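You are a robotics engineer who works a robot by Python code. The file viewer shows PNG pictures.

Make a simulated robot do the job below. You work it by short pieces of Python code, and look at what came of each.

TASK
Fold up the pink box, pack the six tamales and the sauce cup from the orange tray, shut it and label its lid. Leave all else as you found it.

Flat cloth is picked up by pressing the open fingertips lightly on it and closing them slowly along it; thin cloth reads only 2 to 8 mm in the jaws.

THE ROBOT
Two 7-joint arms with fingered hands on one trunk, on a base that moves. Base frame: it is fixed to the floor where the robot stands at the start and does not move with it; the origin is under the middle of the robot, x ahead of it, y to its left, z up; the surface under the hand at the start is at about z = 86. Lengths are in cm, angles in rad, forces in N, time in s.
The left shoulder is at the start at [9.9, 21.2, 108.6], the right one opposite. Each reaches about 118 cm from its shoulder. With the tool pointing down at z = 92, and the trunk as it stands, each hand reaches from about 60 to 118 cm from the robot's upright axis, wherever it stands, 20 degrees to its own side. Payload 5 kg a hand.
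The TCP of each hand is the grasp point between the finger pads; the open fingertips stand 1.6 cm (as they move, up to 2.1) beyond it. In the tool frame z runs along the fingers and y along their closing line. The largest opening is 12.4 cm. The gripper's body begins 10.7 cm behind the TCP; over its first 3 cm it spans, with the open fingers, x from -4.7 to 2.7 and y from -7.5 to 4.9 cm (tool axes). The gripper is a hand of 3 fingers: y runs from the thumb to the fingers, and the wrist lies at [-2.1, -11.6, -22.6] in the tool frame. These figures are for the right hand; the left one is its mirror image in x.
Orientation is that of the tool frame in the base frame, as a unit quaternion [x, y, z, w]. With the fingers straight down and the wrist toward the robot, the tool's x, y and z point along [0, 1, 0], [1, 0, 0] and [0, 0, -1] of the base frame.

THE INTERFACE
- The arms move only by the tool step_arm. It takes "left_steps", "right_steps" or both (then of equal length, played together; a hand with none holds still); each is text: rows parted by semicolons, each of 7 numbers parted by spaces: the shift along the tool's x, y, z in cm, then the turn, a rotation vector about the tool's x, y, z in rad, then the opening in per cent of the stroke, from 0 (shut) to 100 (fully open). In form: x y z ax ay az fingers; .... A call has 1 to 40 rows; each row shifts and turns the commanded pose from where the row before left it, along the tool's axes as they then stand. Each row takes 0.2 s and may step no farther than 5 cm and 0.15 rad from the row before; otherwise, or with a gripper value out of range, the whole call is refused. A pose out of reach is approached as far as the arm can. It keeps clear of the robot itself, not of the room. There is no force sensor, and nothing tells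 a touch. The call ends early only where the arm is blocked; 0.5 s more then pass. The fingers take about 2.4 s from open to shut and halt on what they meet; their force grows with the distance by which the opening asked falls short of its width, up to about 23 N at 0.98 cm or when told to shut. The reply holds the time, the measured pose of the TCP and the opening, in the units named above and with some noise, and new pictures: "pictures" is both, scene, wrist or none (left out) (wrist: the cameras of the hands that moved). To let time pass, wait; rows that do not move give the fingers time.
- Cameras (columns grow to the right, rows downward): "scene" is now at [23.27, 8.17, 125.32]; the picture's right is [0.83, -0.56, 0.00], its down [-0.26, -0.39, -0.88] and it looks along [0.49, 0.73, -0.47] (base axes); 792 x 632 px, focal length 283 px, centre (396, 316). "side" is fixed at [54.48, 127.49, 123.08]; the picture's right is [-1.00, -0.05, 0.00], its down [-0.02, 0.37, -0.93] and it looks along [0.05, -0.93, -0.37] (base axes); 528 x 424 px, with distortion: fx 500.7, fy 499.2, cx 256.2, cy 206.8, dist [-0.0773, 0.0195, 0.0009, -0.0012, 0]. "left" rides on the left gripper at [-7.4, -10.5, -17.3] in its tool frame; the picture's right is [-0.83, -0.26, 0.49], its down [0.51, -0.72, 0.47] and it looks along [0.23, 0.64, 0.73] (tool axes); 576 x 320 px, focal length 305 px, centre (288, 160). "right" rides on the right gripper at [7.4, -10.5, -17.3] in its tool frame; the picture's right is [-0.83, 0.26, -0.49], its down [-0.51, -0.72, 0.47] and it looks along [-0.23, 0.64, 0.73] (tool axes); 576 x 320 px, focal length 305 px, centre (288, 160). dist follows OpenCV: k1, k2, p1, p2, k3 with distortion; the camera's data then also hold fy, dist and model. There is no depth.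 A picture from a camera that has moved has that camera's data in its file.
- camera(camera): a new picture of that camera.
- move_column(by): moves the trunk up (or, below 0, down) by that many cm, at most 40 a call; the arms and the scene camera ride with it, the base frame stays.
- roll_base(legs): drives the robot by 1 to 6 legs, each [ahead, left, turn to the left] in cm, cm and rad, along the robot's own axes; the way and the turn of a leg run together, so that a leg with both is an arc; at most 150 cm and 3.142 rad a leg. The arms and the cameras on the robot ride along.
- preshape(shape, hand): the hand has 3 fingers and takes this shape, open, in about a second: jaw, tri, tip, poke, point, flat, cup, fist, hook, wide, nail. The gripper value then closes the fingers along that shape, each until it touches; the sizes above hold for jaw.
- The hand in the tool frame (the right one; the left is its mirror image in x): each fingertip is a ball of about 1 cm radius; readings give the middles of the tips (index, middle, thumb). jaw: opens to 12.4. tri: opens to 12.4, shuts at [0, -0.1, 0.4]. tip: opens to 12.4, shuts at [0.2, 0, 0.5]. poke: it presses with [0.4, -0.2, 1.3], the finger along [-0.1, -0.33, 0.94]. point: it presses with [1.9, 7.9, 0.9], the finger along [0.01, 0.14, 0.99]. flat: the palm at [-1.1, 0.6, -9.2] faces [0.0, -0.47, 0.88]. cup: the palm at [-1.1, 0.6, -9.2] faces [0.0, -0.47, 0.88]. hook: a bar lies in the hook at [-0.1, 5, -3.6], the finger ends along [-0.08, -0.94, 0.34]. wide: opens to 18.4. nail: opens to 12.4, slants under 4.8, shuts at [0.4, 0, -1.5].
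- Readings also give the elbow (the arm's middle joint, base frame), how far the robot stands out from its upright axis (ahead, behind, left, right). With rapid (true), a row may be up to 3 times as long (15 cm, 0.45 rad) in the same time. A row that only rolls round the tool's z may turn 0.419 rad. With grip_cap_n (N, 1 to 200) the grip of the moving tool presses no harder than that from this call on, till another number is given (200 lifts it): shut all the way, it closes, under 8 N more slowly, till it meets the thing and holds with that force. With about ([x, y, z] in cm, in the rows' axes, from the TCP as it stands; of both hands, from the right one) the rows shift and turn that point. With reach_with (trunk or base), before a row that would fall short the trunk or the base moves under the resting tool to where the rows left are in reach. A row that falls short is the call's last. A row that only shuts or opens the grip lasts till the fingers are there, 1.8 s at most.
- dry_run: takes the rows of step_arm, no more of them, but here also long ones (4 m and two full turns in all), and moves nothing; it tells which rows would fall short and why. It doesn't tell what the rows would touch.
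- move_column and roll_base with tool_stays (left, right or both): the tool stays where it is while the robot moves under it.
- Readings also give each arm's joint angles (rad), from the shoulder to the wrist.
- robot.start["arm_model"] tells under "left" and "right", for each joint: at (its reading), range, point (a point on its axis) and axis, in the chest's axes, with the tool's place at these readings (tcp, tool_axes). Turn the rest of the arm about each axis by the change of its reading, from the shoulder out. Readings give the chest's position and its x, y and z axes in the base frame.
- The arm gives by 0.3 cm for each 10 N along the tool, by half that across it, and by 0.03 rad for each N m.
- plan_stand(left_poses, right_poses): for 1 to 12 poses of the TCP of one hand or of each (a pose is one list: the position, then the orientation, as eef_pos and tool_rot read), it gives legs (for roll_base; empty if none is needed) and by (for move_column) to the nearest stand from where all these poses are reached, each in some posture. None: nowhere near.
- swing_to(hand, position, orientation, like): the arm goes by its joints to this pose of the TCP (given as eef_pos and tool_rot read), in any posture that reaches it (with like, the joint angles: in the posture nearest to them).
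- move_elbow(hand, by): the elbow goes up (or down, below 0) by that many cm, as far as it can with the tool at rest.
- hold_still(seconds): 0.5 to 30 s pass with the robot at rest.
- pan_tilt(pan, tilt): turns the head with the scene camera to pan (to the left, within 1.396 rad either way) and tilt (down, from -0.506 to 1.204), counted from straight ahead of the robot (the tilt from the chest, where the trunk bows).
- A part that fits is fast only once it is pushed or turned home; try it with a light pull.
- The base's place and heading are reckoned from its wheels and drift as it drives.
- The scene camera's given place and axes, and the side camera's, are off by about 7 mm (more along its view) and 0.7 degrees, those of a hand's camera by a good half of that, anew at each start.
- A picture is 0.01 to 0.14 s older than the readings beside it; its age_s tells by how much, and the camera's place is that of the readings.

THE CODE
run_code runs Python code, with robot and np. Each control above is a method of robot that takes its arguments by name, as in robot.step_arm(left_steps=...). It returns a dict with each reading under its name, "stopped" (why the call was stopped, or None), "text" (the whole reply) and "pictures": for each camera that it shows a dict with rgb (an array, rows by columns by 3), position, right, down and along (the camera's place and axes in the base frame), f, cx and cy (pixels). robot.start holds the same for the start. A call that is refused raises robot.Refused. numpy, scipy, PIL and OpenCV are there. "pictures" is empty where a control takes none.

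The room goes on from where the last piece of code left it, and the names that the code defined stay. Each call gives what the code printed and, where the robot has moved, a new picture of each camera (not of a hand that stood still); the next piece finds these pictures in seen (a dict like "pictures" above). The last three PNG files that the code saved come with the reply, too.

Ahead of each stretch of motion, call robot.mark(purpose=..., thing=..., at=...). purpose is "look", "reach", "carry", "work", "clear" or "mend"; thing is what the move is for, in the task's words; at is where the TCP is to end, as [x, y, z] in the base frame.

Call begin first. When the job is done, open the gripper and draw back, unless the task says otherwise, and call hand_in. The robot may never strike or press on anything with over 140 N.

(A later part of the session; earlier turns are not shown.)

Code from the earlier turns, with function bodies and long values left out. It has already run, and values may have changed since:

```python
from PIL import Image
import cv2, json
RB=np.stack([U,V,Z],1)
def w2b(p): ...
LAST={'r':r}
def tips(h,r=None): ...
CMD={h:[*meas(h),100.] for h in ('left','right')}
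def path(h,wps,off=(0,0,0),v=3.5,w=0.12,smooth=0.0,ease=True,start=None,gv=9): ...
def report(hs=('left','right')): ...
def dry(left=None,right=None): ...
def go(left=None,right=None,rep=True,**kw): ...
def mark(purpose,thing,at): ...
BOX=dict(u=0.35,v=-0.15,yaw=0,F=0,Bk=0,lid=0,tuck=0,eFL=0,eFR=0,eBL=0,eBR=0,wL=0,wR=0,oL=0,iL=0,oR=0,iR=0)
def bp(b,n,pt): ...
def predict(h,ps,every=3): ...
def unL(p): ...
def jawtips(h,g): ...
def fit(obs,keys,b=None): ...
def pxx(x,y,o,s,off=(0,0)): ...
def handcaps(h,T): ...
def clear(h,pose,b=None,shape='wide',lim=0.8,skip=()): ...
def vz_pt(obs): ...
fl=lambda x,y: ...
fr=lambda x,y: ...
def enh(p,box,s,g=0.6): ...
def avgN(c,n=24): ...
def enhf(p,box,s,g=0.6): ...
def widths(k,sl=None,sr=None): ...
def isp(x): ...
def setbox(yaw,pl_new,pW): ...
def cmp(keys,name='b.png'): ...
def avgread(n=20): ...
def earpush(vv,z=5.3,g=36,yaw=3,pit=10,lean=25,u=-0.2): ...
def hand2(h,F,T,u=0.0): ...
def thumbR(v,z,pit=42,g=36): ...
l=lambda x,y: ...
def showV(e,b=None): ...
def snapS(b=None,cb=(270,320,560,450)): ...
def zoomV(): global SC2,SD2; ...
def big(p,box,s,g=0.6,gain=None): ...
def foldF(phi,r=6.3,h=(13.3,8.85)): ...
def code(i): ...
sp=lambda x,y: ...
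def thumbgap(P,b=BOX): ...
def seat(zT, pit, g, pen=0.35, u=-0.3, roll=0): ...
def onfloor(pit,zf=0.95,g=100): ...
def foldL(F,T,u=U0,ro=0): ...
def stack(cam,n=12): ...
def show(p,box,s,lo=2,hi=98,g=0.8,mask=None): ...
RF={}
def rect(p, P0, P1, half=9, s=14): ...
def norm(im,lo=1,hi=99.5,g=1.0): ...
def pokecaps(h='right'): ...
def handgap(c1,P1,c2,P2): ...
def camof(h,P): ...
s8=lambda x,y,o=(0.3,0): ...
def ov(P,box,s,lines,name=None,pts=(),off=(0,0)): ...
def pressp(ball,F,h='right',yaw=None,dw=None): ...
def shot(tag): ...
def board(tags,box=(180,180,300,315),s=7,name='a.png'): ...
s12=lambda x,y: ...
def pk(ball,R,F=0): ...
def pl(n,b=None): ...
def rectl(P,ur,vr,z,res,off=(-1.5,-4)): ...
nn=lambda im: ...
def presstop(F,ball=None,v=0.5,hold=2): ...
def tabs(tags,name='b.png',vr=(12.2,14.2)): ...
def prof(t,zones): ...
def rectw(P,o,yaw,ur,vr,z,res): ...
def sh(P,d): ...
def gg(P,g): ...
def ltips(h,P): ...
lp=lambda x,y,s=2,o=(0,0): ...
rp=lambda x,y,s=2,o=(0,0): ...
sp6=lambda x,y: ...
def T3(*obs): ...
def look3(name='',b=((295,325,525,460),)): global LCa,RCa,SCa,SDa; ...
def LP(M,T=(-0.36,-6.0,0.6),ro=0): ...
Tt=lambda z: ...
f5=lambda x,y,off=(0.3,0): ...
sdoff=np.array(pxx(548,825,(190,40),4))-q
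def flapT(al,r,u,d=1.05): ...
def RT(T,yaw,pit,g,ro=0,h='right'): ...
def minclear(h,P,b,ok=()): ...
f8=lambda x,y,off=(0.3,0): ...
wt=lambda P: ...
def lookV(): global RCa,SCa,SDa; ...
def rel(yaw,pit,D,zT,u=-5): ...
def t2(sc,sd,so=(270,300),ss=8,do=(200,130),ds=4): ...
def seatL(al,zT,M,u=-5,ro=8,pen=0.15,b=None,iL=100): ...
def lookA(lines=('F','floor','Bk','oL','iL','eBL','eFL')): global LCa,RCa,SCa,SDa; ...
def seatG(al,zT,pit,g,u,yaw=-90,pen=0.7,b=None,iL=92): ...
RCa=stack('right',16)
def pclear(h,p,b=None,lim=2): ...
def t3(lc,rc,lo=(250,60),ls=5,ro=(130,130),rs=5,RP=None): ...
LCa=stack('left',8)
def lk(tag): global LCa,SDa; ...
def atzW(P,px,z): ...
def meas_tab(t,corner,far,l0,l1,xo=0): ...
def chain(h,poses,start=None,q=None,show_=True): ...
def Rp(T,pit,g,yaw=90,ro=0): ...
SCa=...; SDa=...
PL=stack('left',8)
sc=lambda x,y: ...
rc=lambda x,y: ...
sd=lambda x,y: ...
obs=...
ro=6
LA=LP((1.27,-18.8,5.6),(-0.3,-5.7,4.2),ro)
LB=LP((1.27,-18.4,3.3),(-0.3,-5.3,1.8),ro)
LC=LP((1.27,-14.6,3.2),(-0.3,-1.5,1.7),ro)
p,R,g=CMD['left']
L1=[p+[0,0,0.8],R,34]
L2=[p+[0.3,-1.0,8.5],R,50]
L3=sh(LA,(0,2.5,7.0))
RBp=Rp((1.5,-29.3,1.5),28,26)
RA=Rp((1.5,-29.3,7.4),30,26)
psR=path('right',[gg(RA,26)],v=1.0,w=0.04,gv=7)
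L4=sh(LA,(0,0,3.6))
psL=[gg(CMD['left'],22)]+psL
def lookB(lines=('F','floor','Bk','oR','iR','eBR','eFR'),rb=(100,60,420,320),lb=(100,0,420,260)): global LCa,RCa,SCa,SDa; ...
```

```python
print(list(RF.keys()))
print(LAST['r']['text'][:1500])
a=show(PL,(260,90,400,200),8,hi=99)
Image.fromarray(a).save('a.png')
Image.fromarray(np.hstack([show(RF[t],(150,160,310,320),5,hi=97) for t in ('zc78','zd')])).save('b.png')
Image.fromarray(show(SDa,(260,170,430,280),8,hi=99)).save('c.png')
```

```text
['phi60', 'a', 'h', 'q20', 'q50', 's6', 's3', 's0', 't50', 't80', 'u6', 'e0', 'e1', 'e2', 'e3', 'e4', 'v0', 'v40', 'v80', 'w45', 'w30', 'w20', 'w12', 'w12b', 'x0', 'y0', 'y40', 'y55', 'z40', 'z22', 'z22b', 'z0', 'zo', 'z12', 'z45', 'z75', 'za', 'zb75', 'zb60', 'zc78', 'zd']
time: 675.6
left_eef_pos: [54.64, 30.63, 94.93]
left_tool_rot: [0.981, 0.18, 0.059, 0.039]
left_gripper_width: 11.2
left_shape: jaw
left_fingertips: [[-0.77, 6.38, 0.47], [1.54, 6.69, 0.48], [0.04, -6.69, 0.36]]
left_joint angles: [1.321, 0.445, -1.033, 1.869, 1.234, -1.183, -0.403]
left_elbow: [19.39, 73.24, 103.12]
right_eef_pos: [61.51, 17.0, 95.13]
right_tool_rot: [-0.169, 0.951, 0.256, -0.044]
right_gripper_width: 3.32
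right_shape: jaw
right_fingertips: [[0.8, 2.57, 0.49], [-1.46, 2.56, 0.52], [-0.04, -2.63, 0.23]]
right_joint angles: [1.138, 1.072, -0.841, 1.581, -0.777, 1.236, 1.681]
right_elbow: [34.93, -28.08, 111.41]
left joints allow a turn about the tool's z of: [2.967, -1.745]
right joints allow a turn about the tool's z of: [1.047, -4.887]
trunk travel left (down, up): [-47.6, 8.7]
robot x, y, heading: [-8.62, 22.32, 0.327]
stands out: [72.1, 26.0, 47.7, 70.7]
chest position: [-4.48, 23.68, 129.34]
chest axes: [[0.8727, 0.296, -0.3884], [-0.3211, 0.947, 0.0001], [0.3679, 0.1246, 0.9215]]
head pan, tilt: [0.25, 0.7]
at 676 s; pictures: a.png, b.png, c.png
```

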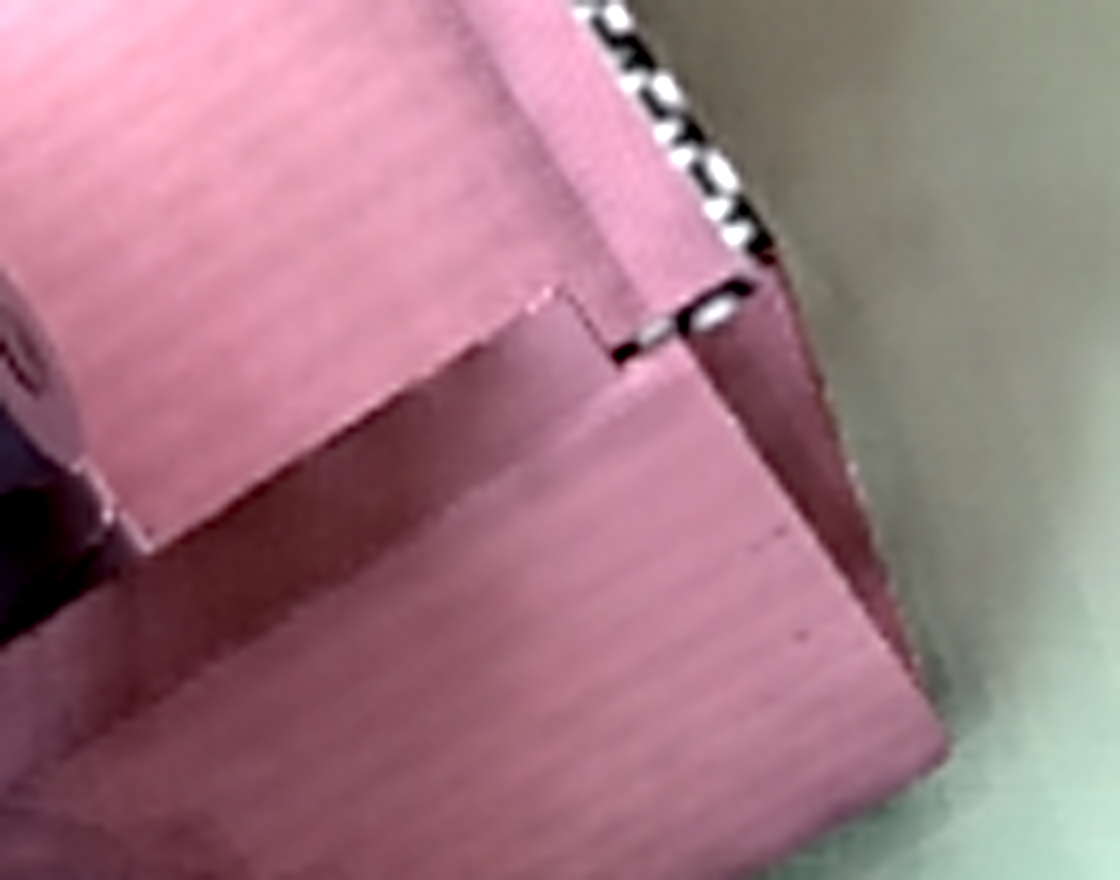

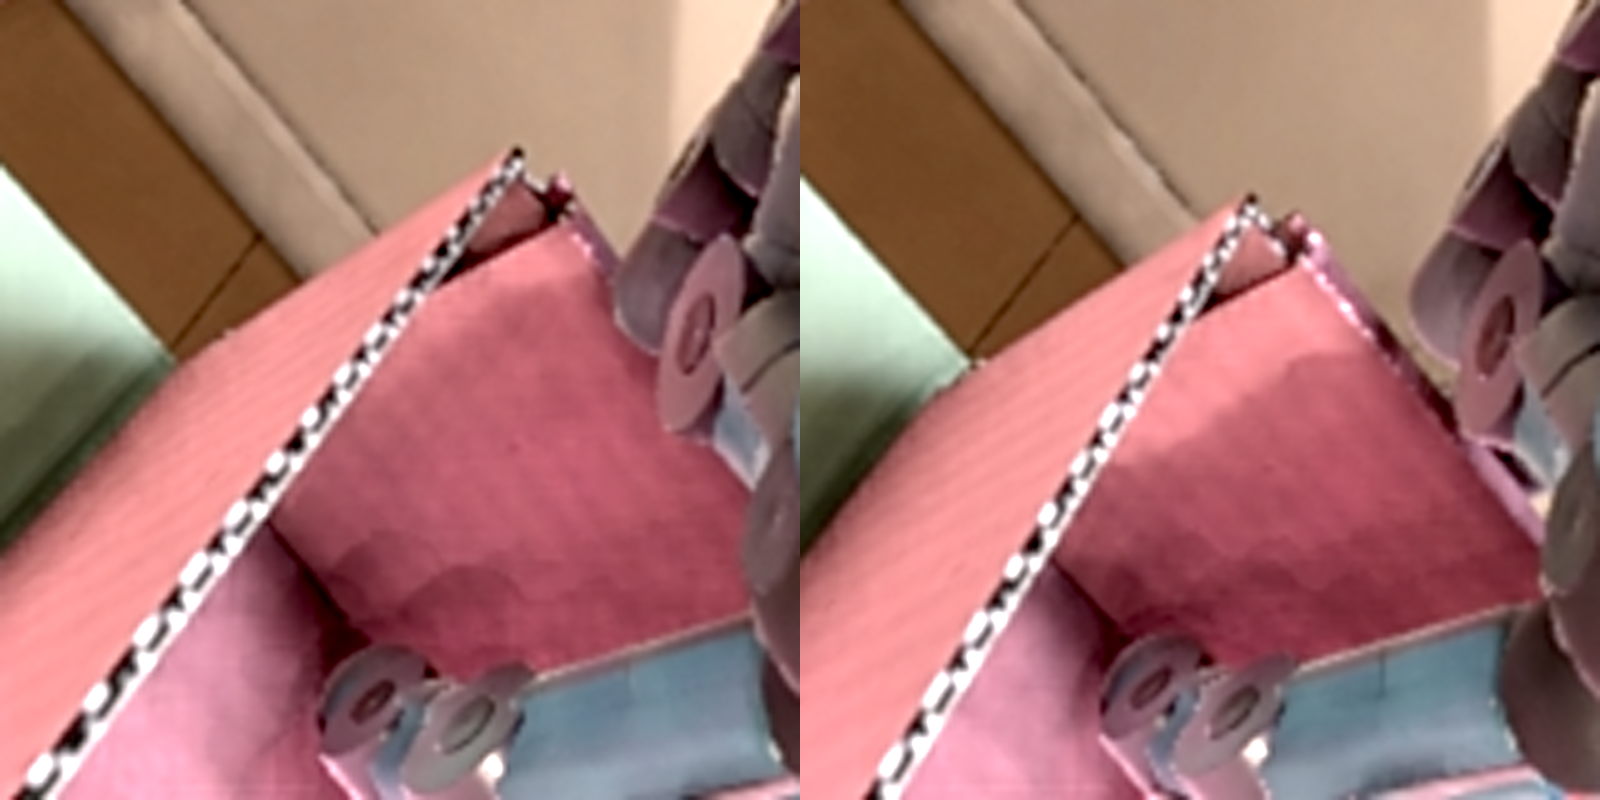

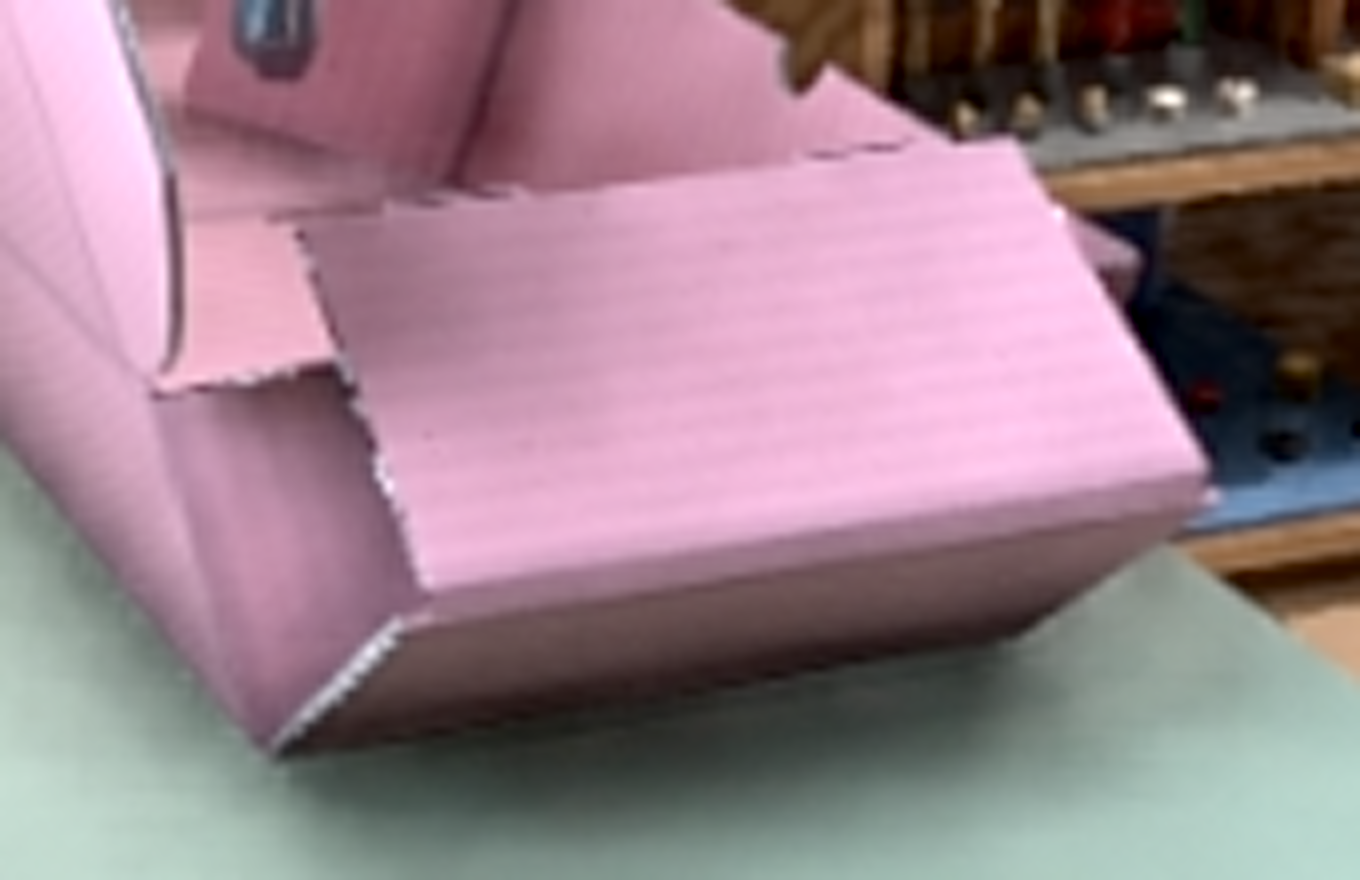

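```python
SD=stack('side',40);S=stack('scene',30)
Image.fromarray(show(SD,(280,180,420,275),10,hi=99)).save('a.png')
Image.fromarray(show(S,(345,345,425,430),14,hi=99)).save('b.png')
PR=stack('right',20)
Image.fromarray(show(PR,(170,50,320,160),9,hi=99)).save('c.png')
```

```text
at 676 s; pictures: a.png, b.png, c.png
```

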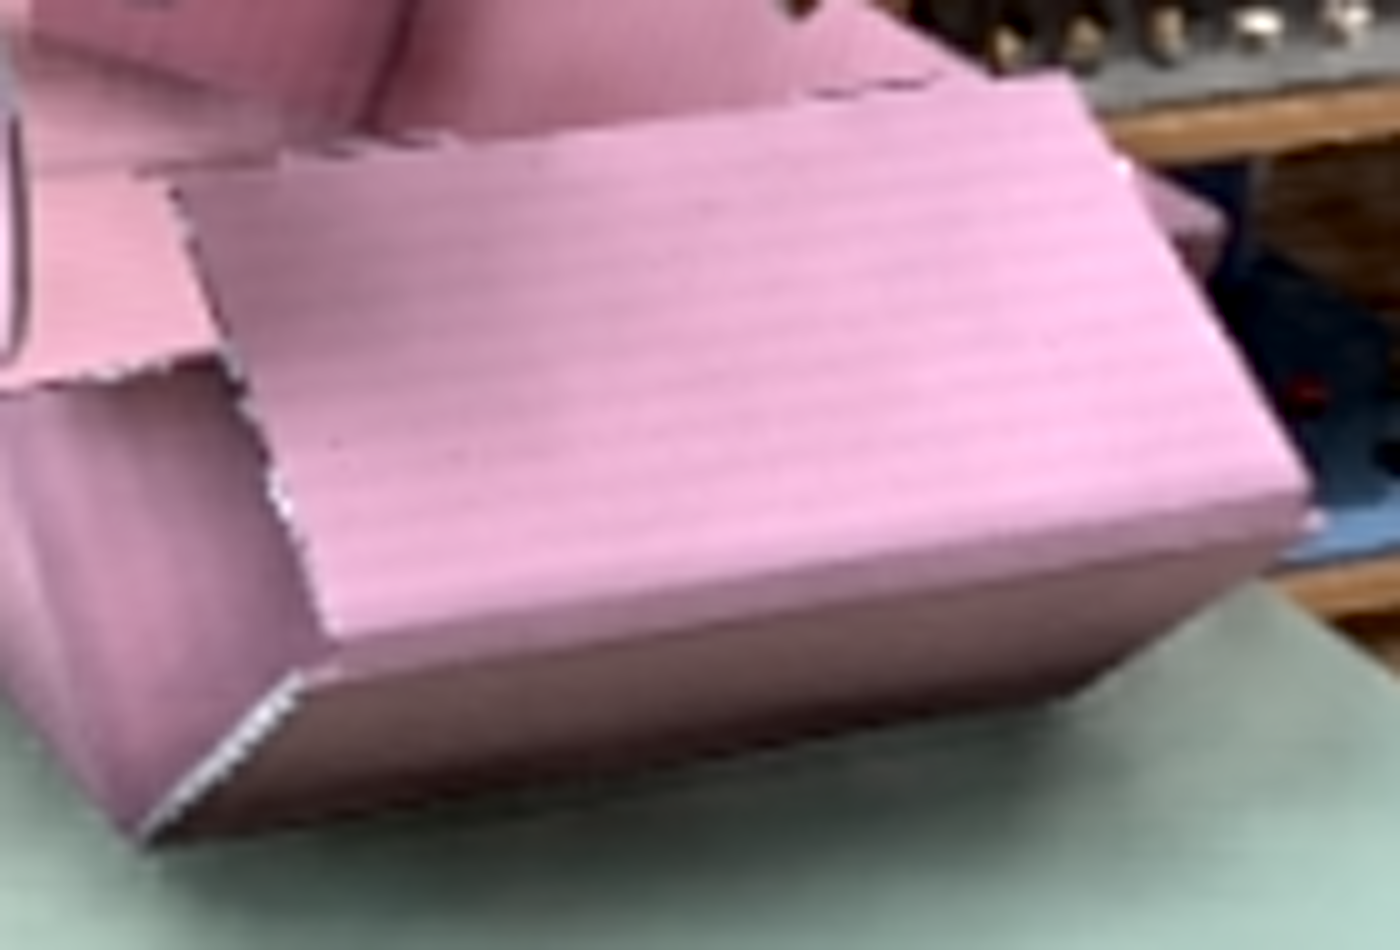

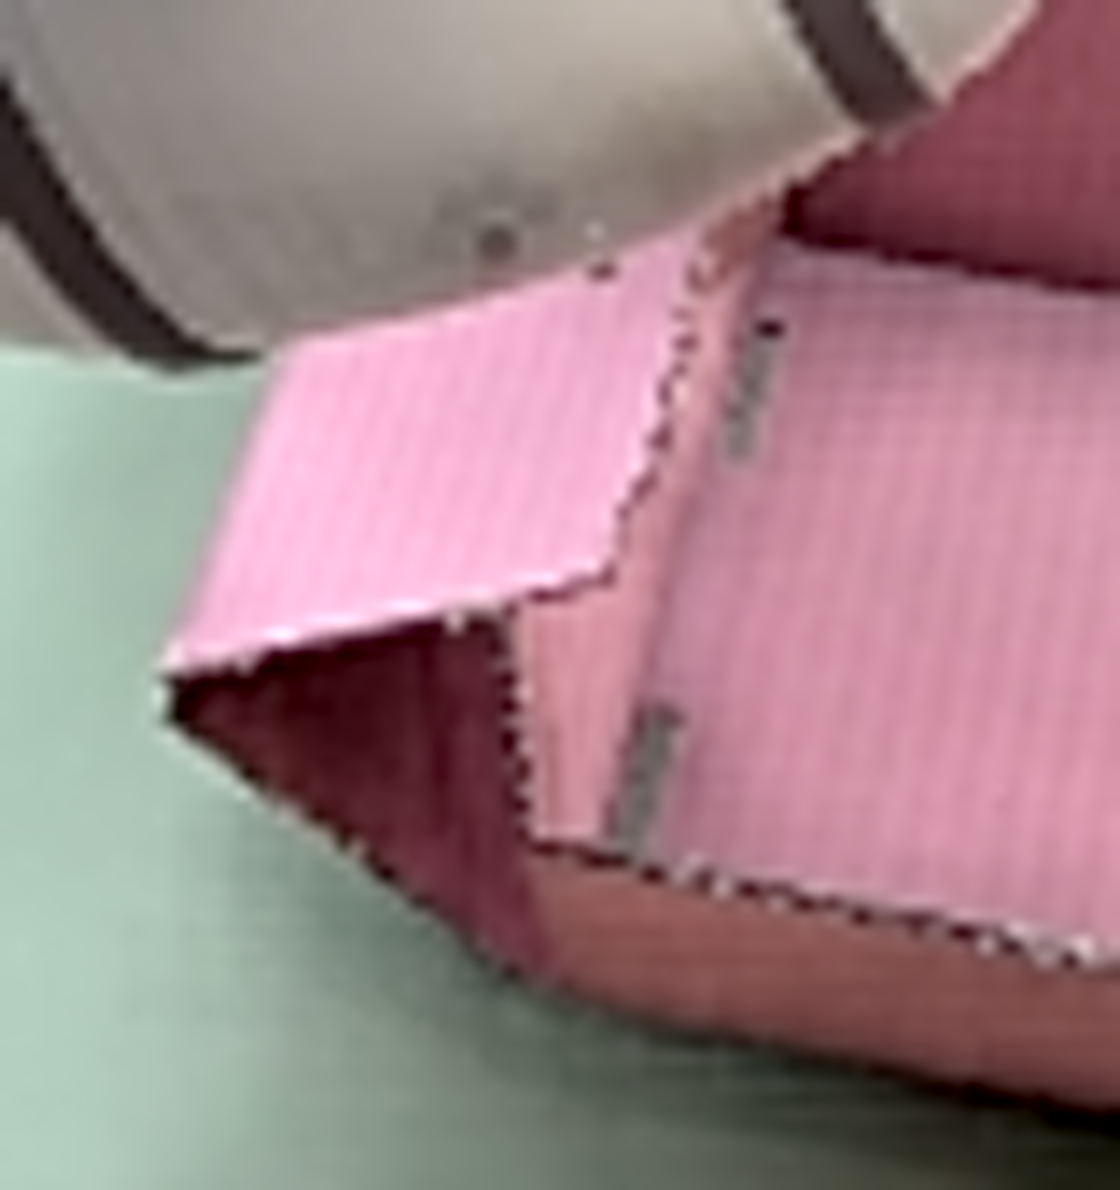

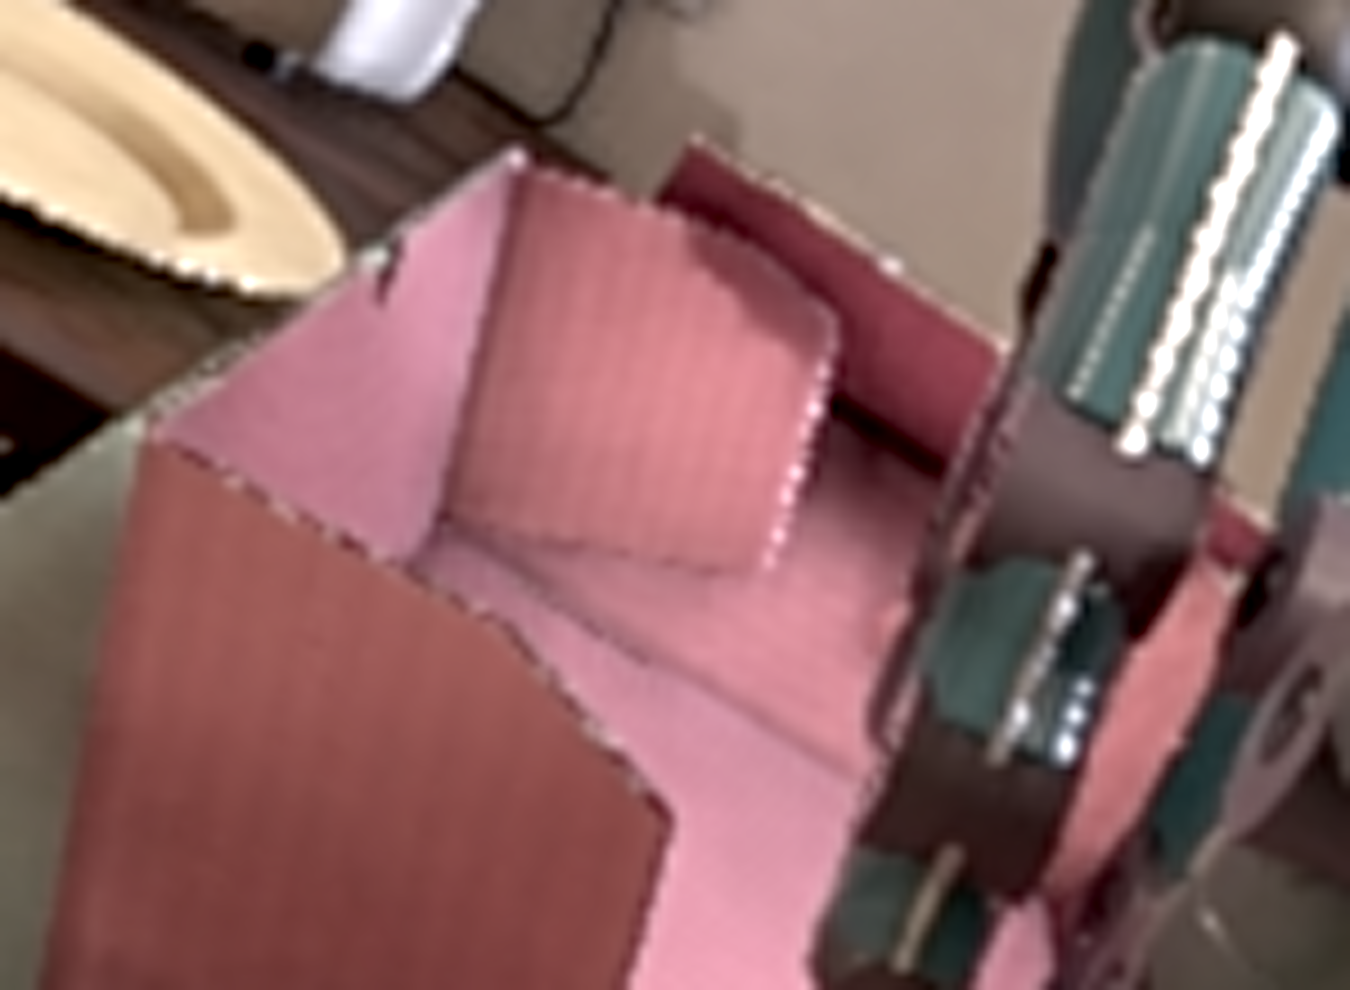

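```python
SD0=obs[-1][0]
sd=lambda x,y:pxx(x,y,(280,180),10,(5,0.3));sc=lambda x,y:pxx(x,y,(345,345),14,(0.3,0));rc=lambda x,y:pxx(x,y,(170,50),9,(-1.5,-4))
s5=lambda x,y:pxx(x,y,(370,300),5,(0.3,0));r4=lambda x,y:pxx(x,y,(100,60),4,(-1.5,-4))
ob2=[(SD,('oL',(8.2,0,-0.15)),sd(143,846)),(SD,('oL',(8.2,8.3,0)),sd(303,676)),(SD,('oL',(-8.2,8.3,0)),sd(1320,520)),(SD,('iL',(7.7,8.15,-0.15)),sd(175,186)),(SD,('iL',(-7.7,8.15,-0.15)),sd(1068,76)),
(S,('iL',(-7.7,8.15,0)),sc(612,572)),(S,('oL',(-8.2,8.3,0)),sc(165,712)),(S,('F',(-8.3,13.45)),sc(535,845)),(S,('F',(-7.3,0)),s5(405,600)),(S,('F',(-8.3,-13.45)),s5(755,662)),
(S,('floor',(8.1,-13.45)),s5(676,388)),(S,('floor',(8.1,13.45)),s5(152,305)),(S,('floor',(-8.3,-13.6)),s5(705,706)),(S,('oR',(-8.2,-8.3)),s5(928,725)),(S,('iR',(-7.6,-8.15)),s5(1180,725)),
(S,('eBR',(0.25,-7.5)),s5(768,487)),(S,('eBR',(6.6,-7.5)),s5(805,390)),(S,('eFR',(-6.6,-7.5)),s5(822,515)),(S,('lid',(12.5,-20.05)),s5(925,40)),
(PR,('F',(-8.3,13.45)),rc(517,155)),(PR,('F',(-8.3,-13.45)),rc(148,432)),(PR,('eFL',(-6.6,7.5)),rc(838,322)),(PR,('eFL',(-0.25,7.5)),rc(765,572)),(PR,('eFR',(-6.6,-7.5)),rc(672,812)),(PR,('iL',(-7.7,8.15,0)),rc(697,138)),(PR,('eBR',(0.25,-7.5)),r4(622,590)),(PR,('iR',(-7.6,-8.15)),r4(120,662))]
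BOX.update(oL=35,iL=105,F=65,Bk=68,eFL=70,eBL=70)
f3=fit(ob2,['u','v','yaw','F','Bk','lid','eFR','eBR','oR','iR','oL','iL','eFL']);BOX.update(f3)
cam=w2b(SD['position']);print('cam',cam)
X=bp(BOX,'oL',(0,8.34));d=cam-X;print(d,np.linalg.norm(d),np.degrees(np.arctan2(d[2],d[1])))
for x0 in (325,345,365,385,400):
    col=[]
    ys=int(round(180+(640-(x0-280-33)*10*0.155)/10))
    print(x0,SD['rgb'][ys-3:ys+8,x0].sum(1).round(0))
print('vertical wall',[SD0['rgb'][y,x].sum().round(0) for x,y in ((305,220),(320,218),(335,216),(375,208),(385,208))])
print('ref table',SD0['rgb'][380,100].sum(),SD['rgb'][380,100].sum(),SD0['rgb'][30,110].sum(),SD['rgb'][30,110].sum())
```

```text
{'u': -0.8, 'v': -5.8, 'yaw': 2.1, 'F': 74.8, 'Bk': 75.5, 'lid': -1.0, 'eFR': 64.4, 'eBR': 64.4, 'oR': 9.1, 'iR': 15.5, 'oL': 41.4, 'iL': 108.9, 'eFL': 80.7} res 3.7
cam [30.7  73.55 37.08]
[32.26 59.4  31.42] 74.53544166362198 27.875576056695113
325 [368. 351. 312. 247. 235. 230. 213. 165. 149. 153. 150.]
345 [368. 356. 319. 254. 235. 228. 216. 161. 150. 152. 146.]
365 [386. 372. 323. 240. 235. 229. 206. 162. 159. 154. 151.]
385 [400. 380. 321. 259. 254. 245. 227. 162. 166. 161. 155.]
400 [381. 359. 301. 262. 252. 239. 199. 173. 176. 173. 167.]
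vertical wall [np.float32(224.0), np.float32(192.0), np.float32(180.0), np.float32(151.0), np.float32(226.0)]
ref table 263.33334 265.85 277.9167 279.125
at 676 s; pictures: none, as the robot has not moved
```

```python
Image.fromarray(show(SD0,(280,185,400,270),11,hi=99)).save('a.png')
for x0 in (298,304,310,316,322,378,382,386):
    y0=int(round(212-(x0-292)*0.135))
    print(x0,y0-6,SD0['rgb'][y0-6:y0+7,x0].sum(1).round(0))
PR0=[o[0] for o in obs if o[0]['rgb'].shape[0]==320][0]
Image.fromarray(show(PR0,(180,110,300,205),11,hi=95,g=0.7)).save('b.png')
Image.fromarray(show(stack('left',16),(270,150,430,290),8,hi=99)).save('c.png')
```

```text
298 205 [375. 384. 312. 112.  82.  89. 119. 168. 172. 181. 199. 217. 224.]
304 204 [382. 392. 380. 164.  80.  88. 101. 139. 152. 161. 177. 188. 197.]
310 204 [365. 371. 194.  87.  92. 102. 119. 137. 147. 161. 172. 178. 180.]
316 203 [214. 217. 176.  86.  86.  98. 113. 137. 147. 156. 167. 173. 173.]
322 202 [ 61.  28.  55.  90.  99. 108. 125. 145. 153. 164. 174. 177. 178.]
378 194 [316. 311. 311. 247. 151. 132. 134. 135. 140. 142. 149. 158. 163.]
382 194 [309. 306. 300. 214. 158. 167. 165. 184. 182. 186. 197. 203. 202.]
386 193 [233. 181. 263. 370. 270. 207. 195. 219. 212. 210. 219. 230. 227.]
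at 676 s; pictures: a.png, b.png, c.png
```

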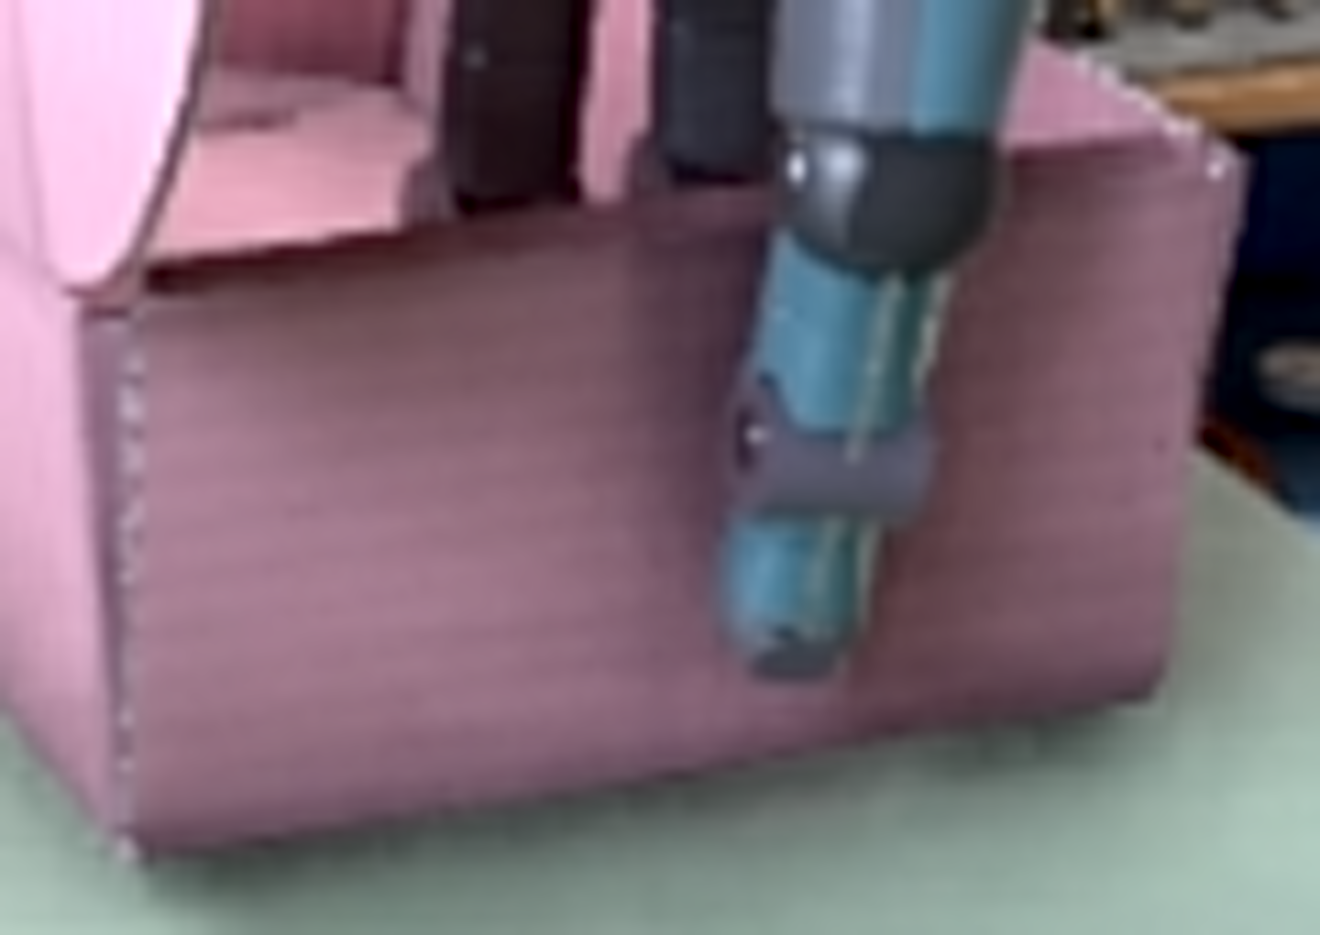

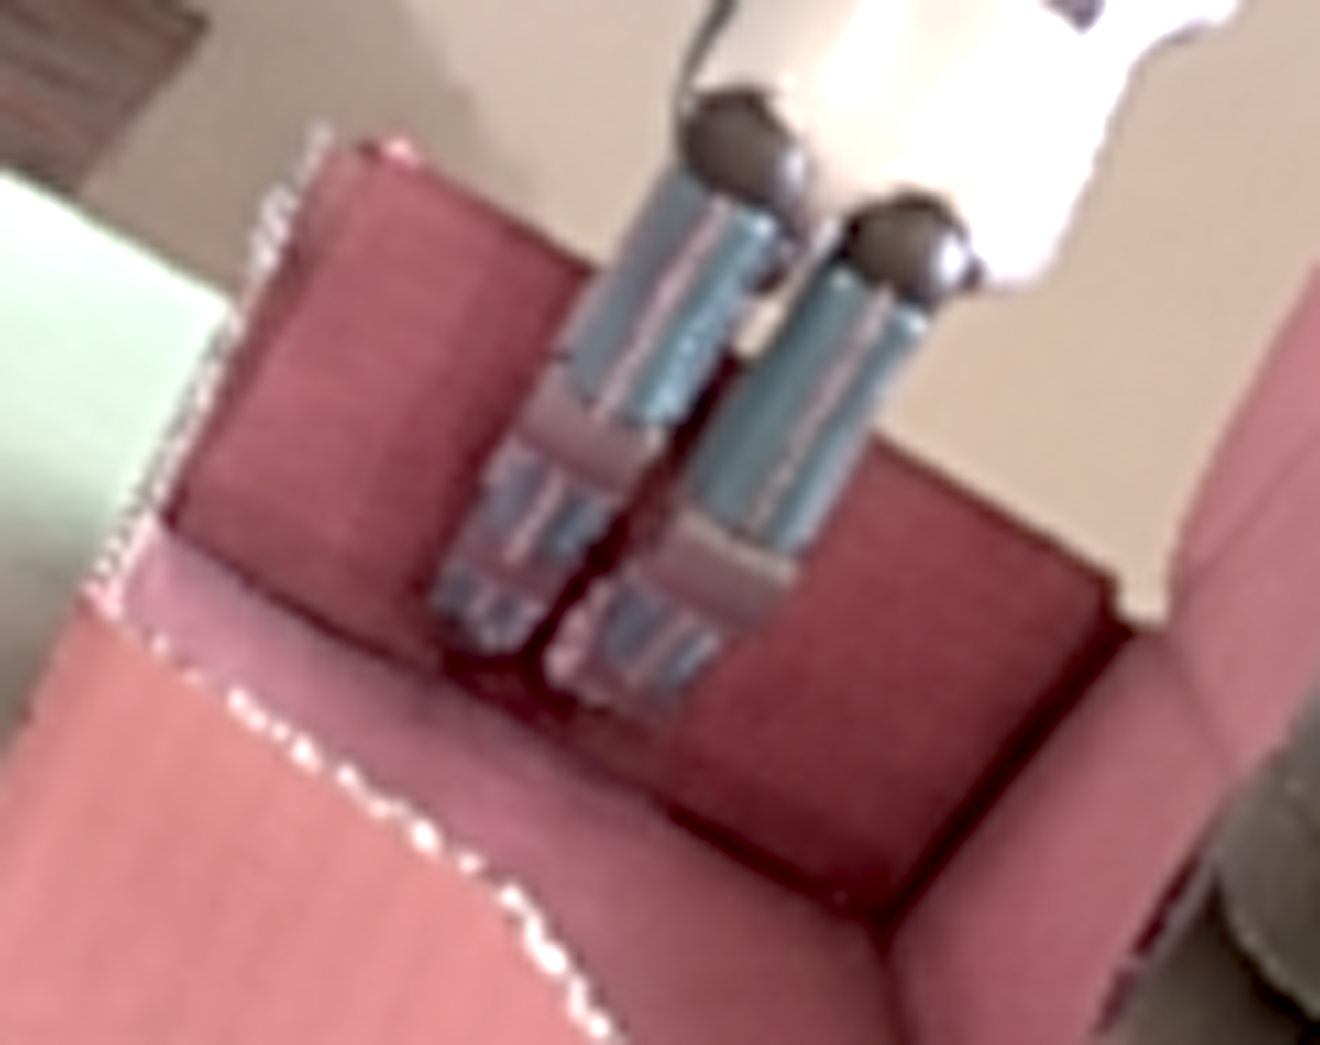

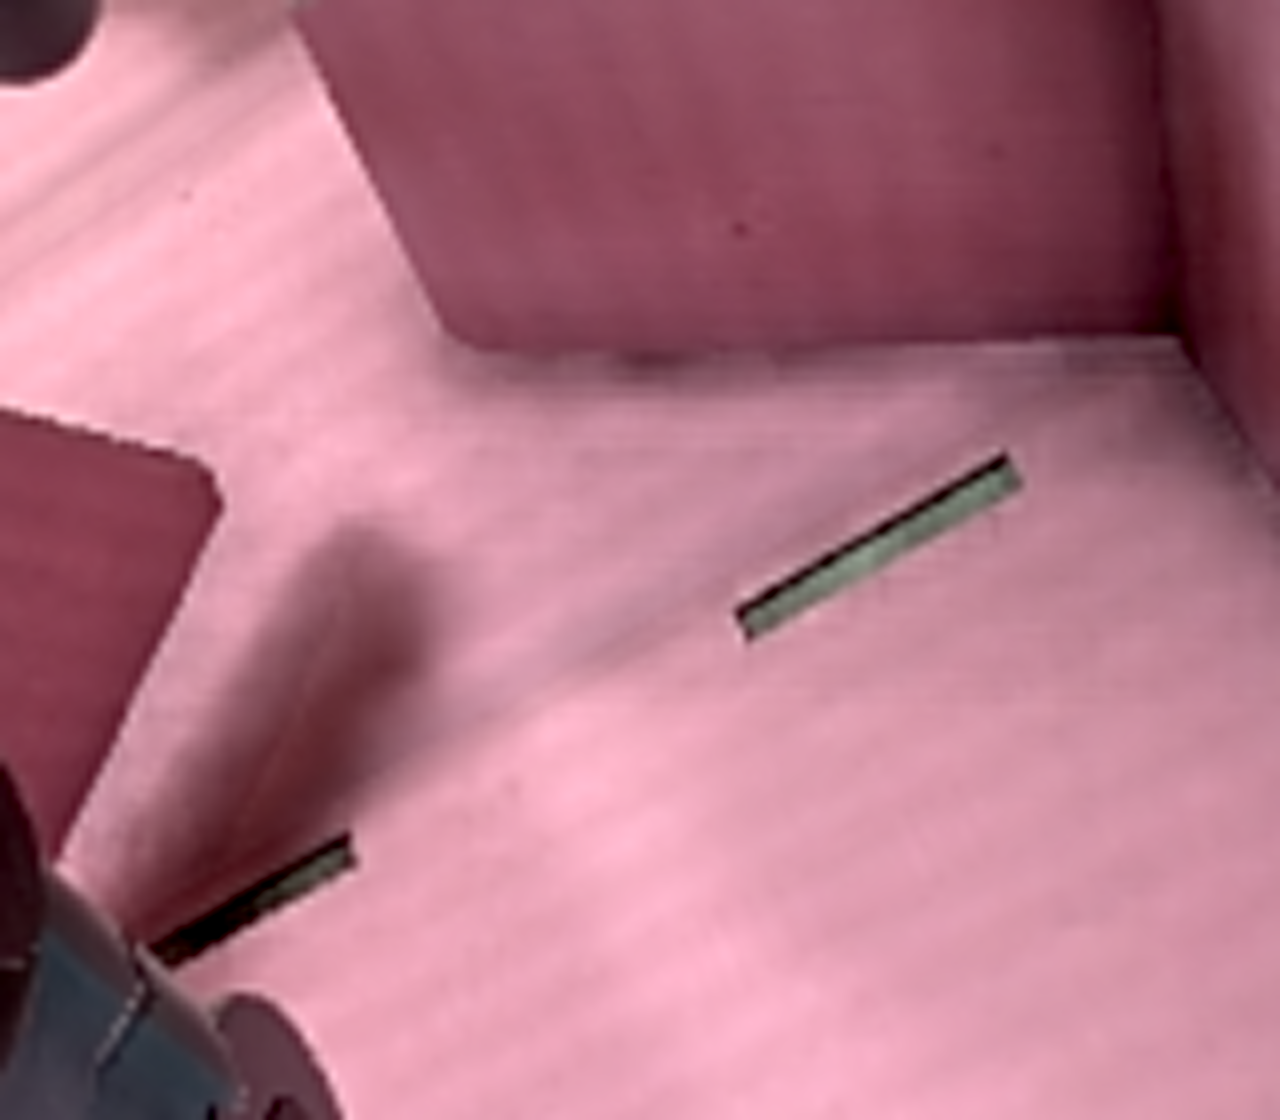

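```python
PLs=stack('left',40)
im,U,V=rectl(PLs,(-9.5,1.0),(-16,-11),0.3,0.01,off=(-9,-10))
g=im.mean(2);a,b=np.percentile(im,1),np.percentile(im,99)
Image.fromarray((np.clip((im-a)/(b-a),0,1)*255).astype(np.uint8)).save('a.png')
for ur in ((-5.5,-3),(-2,-0.5),(-7.6,-6.6)):
    m=(U>ur[0])&(U<ur[1]);pr=im[:,m].mean(1)
    print(ur);print(' '.join('%.2f:%d/%d'%(V[i],pr[i,0],pr[i,1]) for i in range(110,340,6)))
print(unL(w2b(PLs['position'])))
```

```text
(-5.5, -3)
-12.10:110/78 -12.16:109/77 -12.22:108/75 -12.28:107/75 -12.34:107/74 -12.40:106/75 -12.46:106/78 -12.52:100/78 -12.58:82/68 -12.64:65/59 -12.70:61/60 -12.76:64/66 -12.82:64/65 -12.88:46/44 -12.94:32/23 -13.00:58/42 -13.06:93/71 -13.12:100/74 -13.18:95/68 -13.24:93/65 -13.30:91/63 -13.36:90/63 -13.42:92/64 -13.48:93/66 -13.54:94/66 -13.60:94/67 -13.66:95/68 -13.72:96/68 -13.78:98/69 -13.84:100/70 -13.90:102/72 -13.96:103/73 -14.02:104/73 -14.08:105/74 -14.14:104/73 -14.20:104/72 -14.26:103/72 -14.32:102/71 -14.38:101/70
(-2, -0.5)
-12.10:134/94 -12.16:133/94 -12.22:132/93 -12.28:131/93 -12.34:131/92 -12.40:130/91 -12.46:129/91 -12.52:129/90 -12.58:129/91 -12.64:130/91 -12.70:130/91 -12.76:129/91 -12.82:128/90 -12.88:126/89 -12.94:123/87 -13.00:119/84 -13.06:115/81 -13.12:111/79 -13.18:110/78 -13.24:108/77 -13.30:106/75 -13.36:105/74 -13.42:106/76 -13.48:107/77 -13.54:107/77 -13.60:108/78 -13.66:109/78 -13.72:110/79 -13.78:112/80 -13.84:114/81 -13.90:116/82 -13.96:117/83 -14.02:119/84 -14.08:119/84 -14.14:118/83 -14.20:117/82 -14.26:116/81 -14.32:115/80 -14.38:114/80
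(-7.6, -6.6)
-12.10:87/61 -12.16:86/60 -12.22:84/59 -12.28:83/58 -12.34:81/57 -12.40:80/56 -12.46:78/55 -12.52:78/54 -12.58:78/54 -12.64:78/55 -12.70:79/55 -12.76:79/55 -12.82:79/55 -12.88:78/55 -12.94:78/54 -13.00:76/53 -13.06:74/51 -13.12:71/49 -13.18:70/48 -13.24:69/47 -13.30:67/46 -13.36:65/45 -13.42:65/45 -13.48:65/45 -13.54:65/45 -13.60:66/46 -13.66:66/46 -13.72:66/46 -13.78:66/45 -13.84:64/44 -13.90:63/42 -13.96:61/40 -14.02:59/38 -14.08:58/36 -14.14:56/34 -14.20:54/32 -14.26:53/30 -14.32:53/30 -14.38:54/31
[-9.05 -0.21 24.27]
at 676 s; pictures: a.png
```

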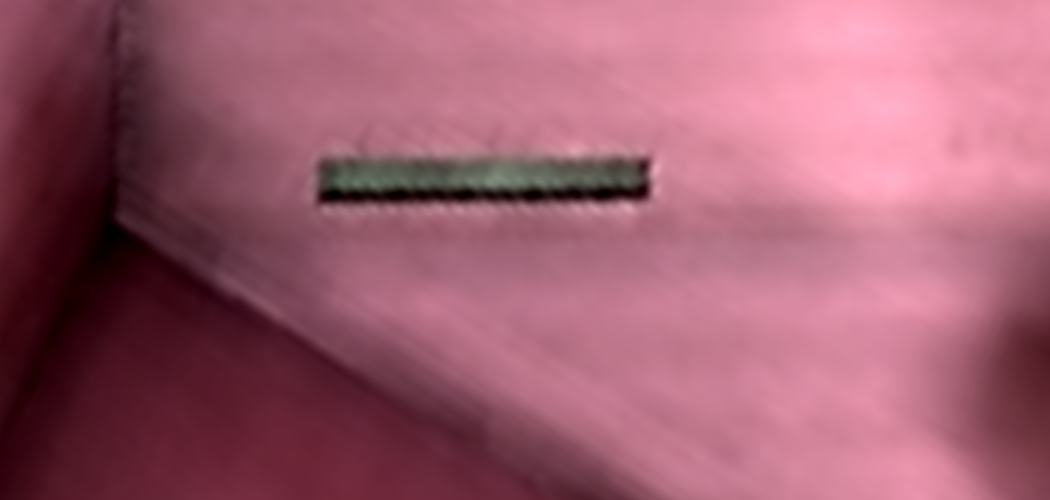

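```python
ts=['v0','v40','v80','w45','w12b','x0','y0','y55','z40','z0','z75','za','zb75','zb60','zc78','zd']
tiles=[]
cs={}
for t in ts:
    P=RF[t];im=P['rgb']
    tl=show(P,(225,170,305,250),4,hi=98).copy();cv2.putText(tl,t,(3,18),0,0.6,(0,0,255),2);tiles.append(tl)
Image.fromarray(np.vstack([np.hstack(tiles[i:i+4]) for i in range(0,16,4)])).save('a.png')
for t in ('x0','zd'):
    P=RF[t];print(t,w2b(P['position']).round(1),(RB.T@P['along']).round(2),P['r']['left_gripper_width'])
```

```text
x0 [-14.9  10.3  22.9] [ 0.29  0.83 -0.48] 1.89
zd [-16.   10.5  22.1] [ 0.25  0.86 -0.45] 2.36
at 676 s; pictures: a.png
```

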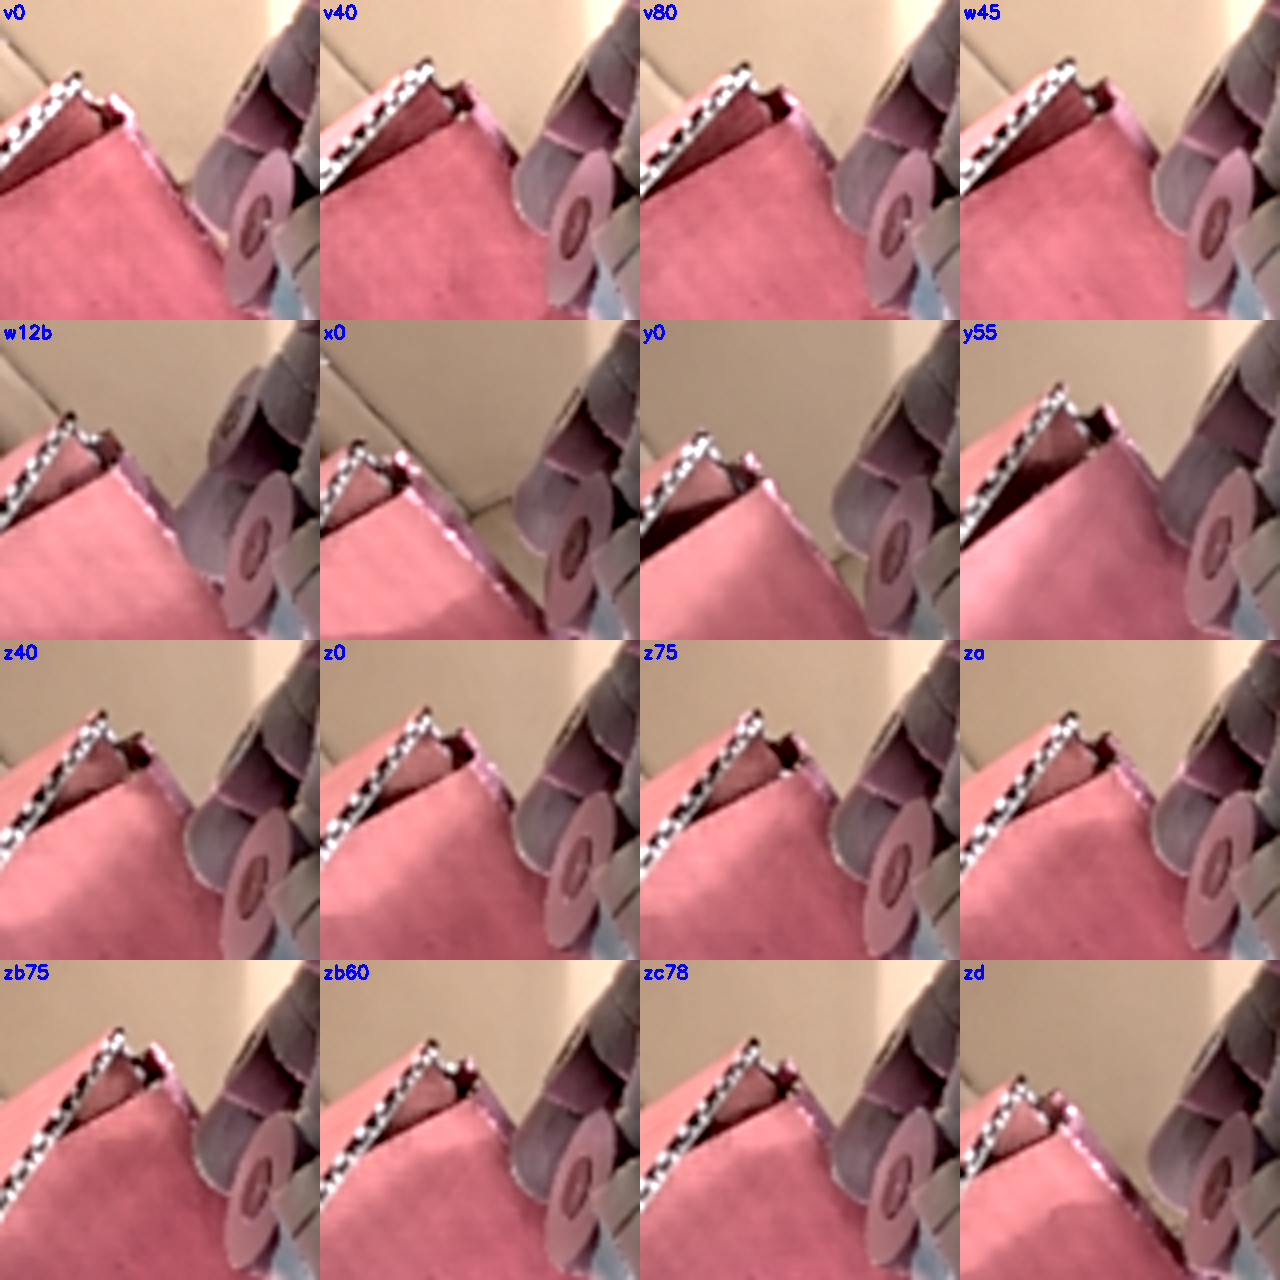

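```python
tiles=[]
for t in ['v0','v80','w45','x0','z0','z75','zb75','zd']:
    P=RF[t]
    tl=show(P,(180,245,240,310),7,lo=1,hi=90,g=0.7).copy();cv2.putText(tl,t+' w%.2f'%P['r']['left_gripper_width'],(3,18),0,0.6,(255,255,0),2);tiles.append(tl)
Image.fromarray(np.vstack([np.hstack(tiles[i:i+4]) for i in range(0,8,4)])).save('a.png')
tiles=[]
for t in ['e0','e1','e2','e3','e4','s0','t80','u6']:
    P=RF[t]
    tl=cv2.resize(show(P,(120,100,400,320),2,lo=1,hi=95,g=0.7),(420,330)).copy();cv2.putText(tl,t,(3,18),0,0.6,(255,255,0),2);tiles.append(tl)
Image.fromarray(np.vstack([np.hstack(tiles[i:i+4]) for i in range(0,8,4)])).save('b.png')
```

```text
at 676 s; pictures: a.png, b.png
```

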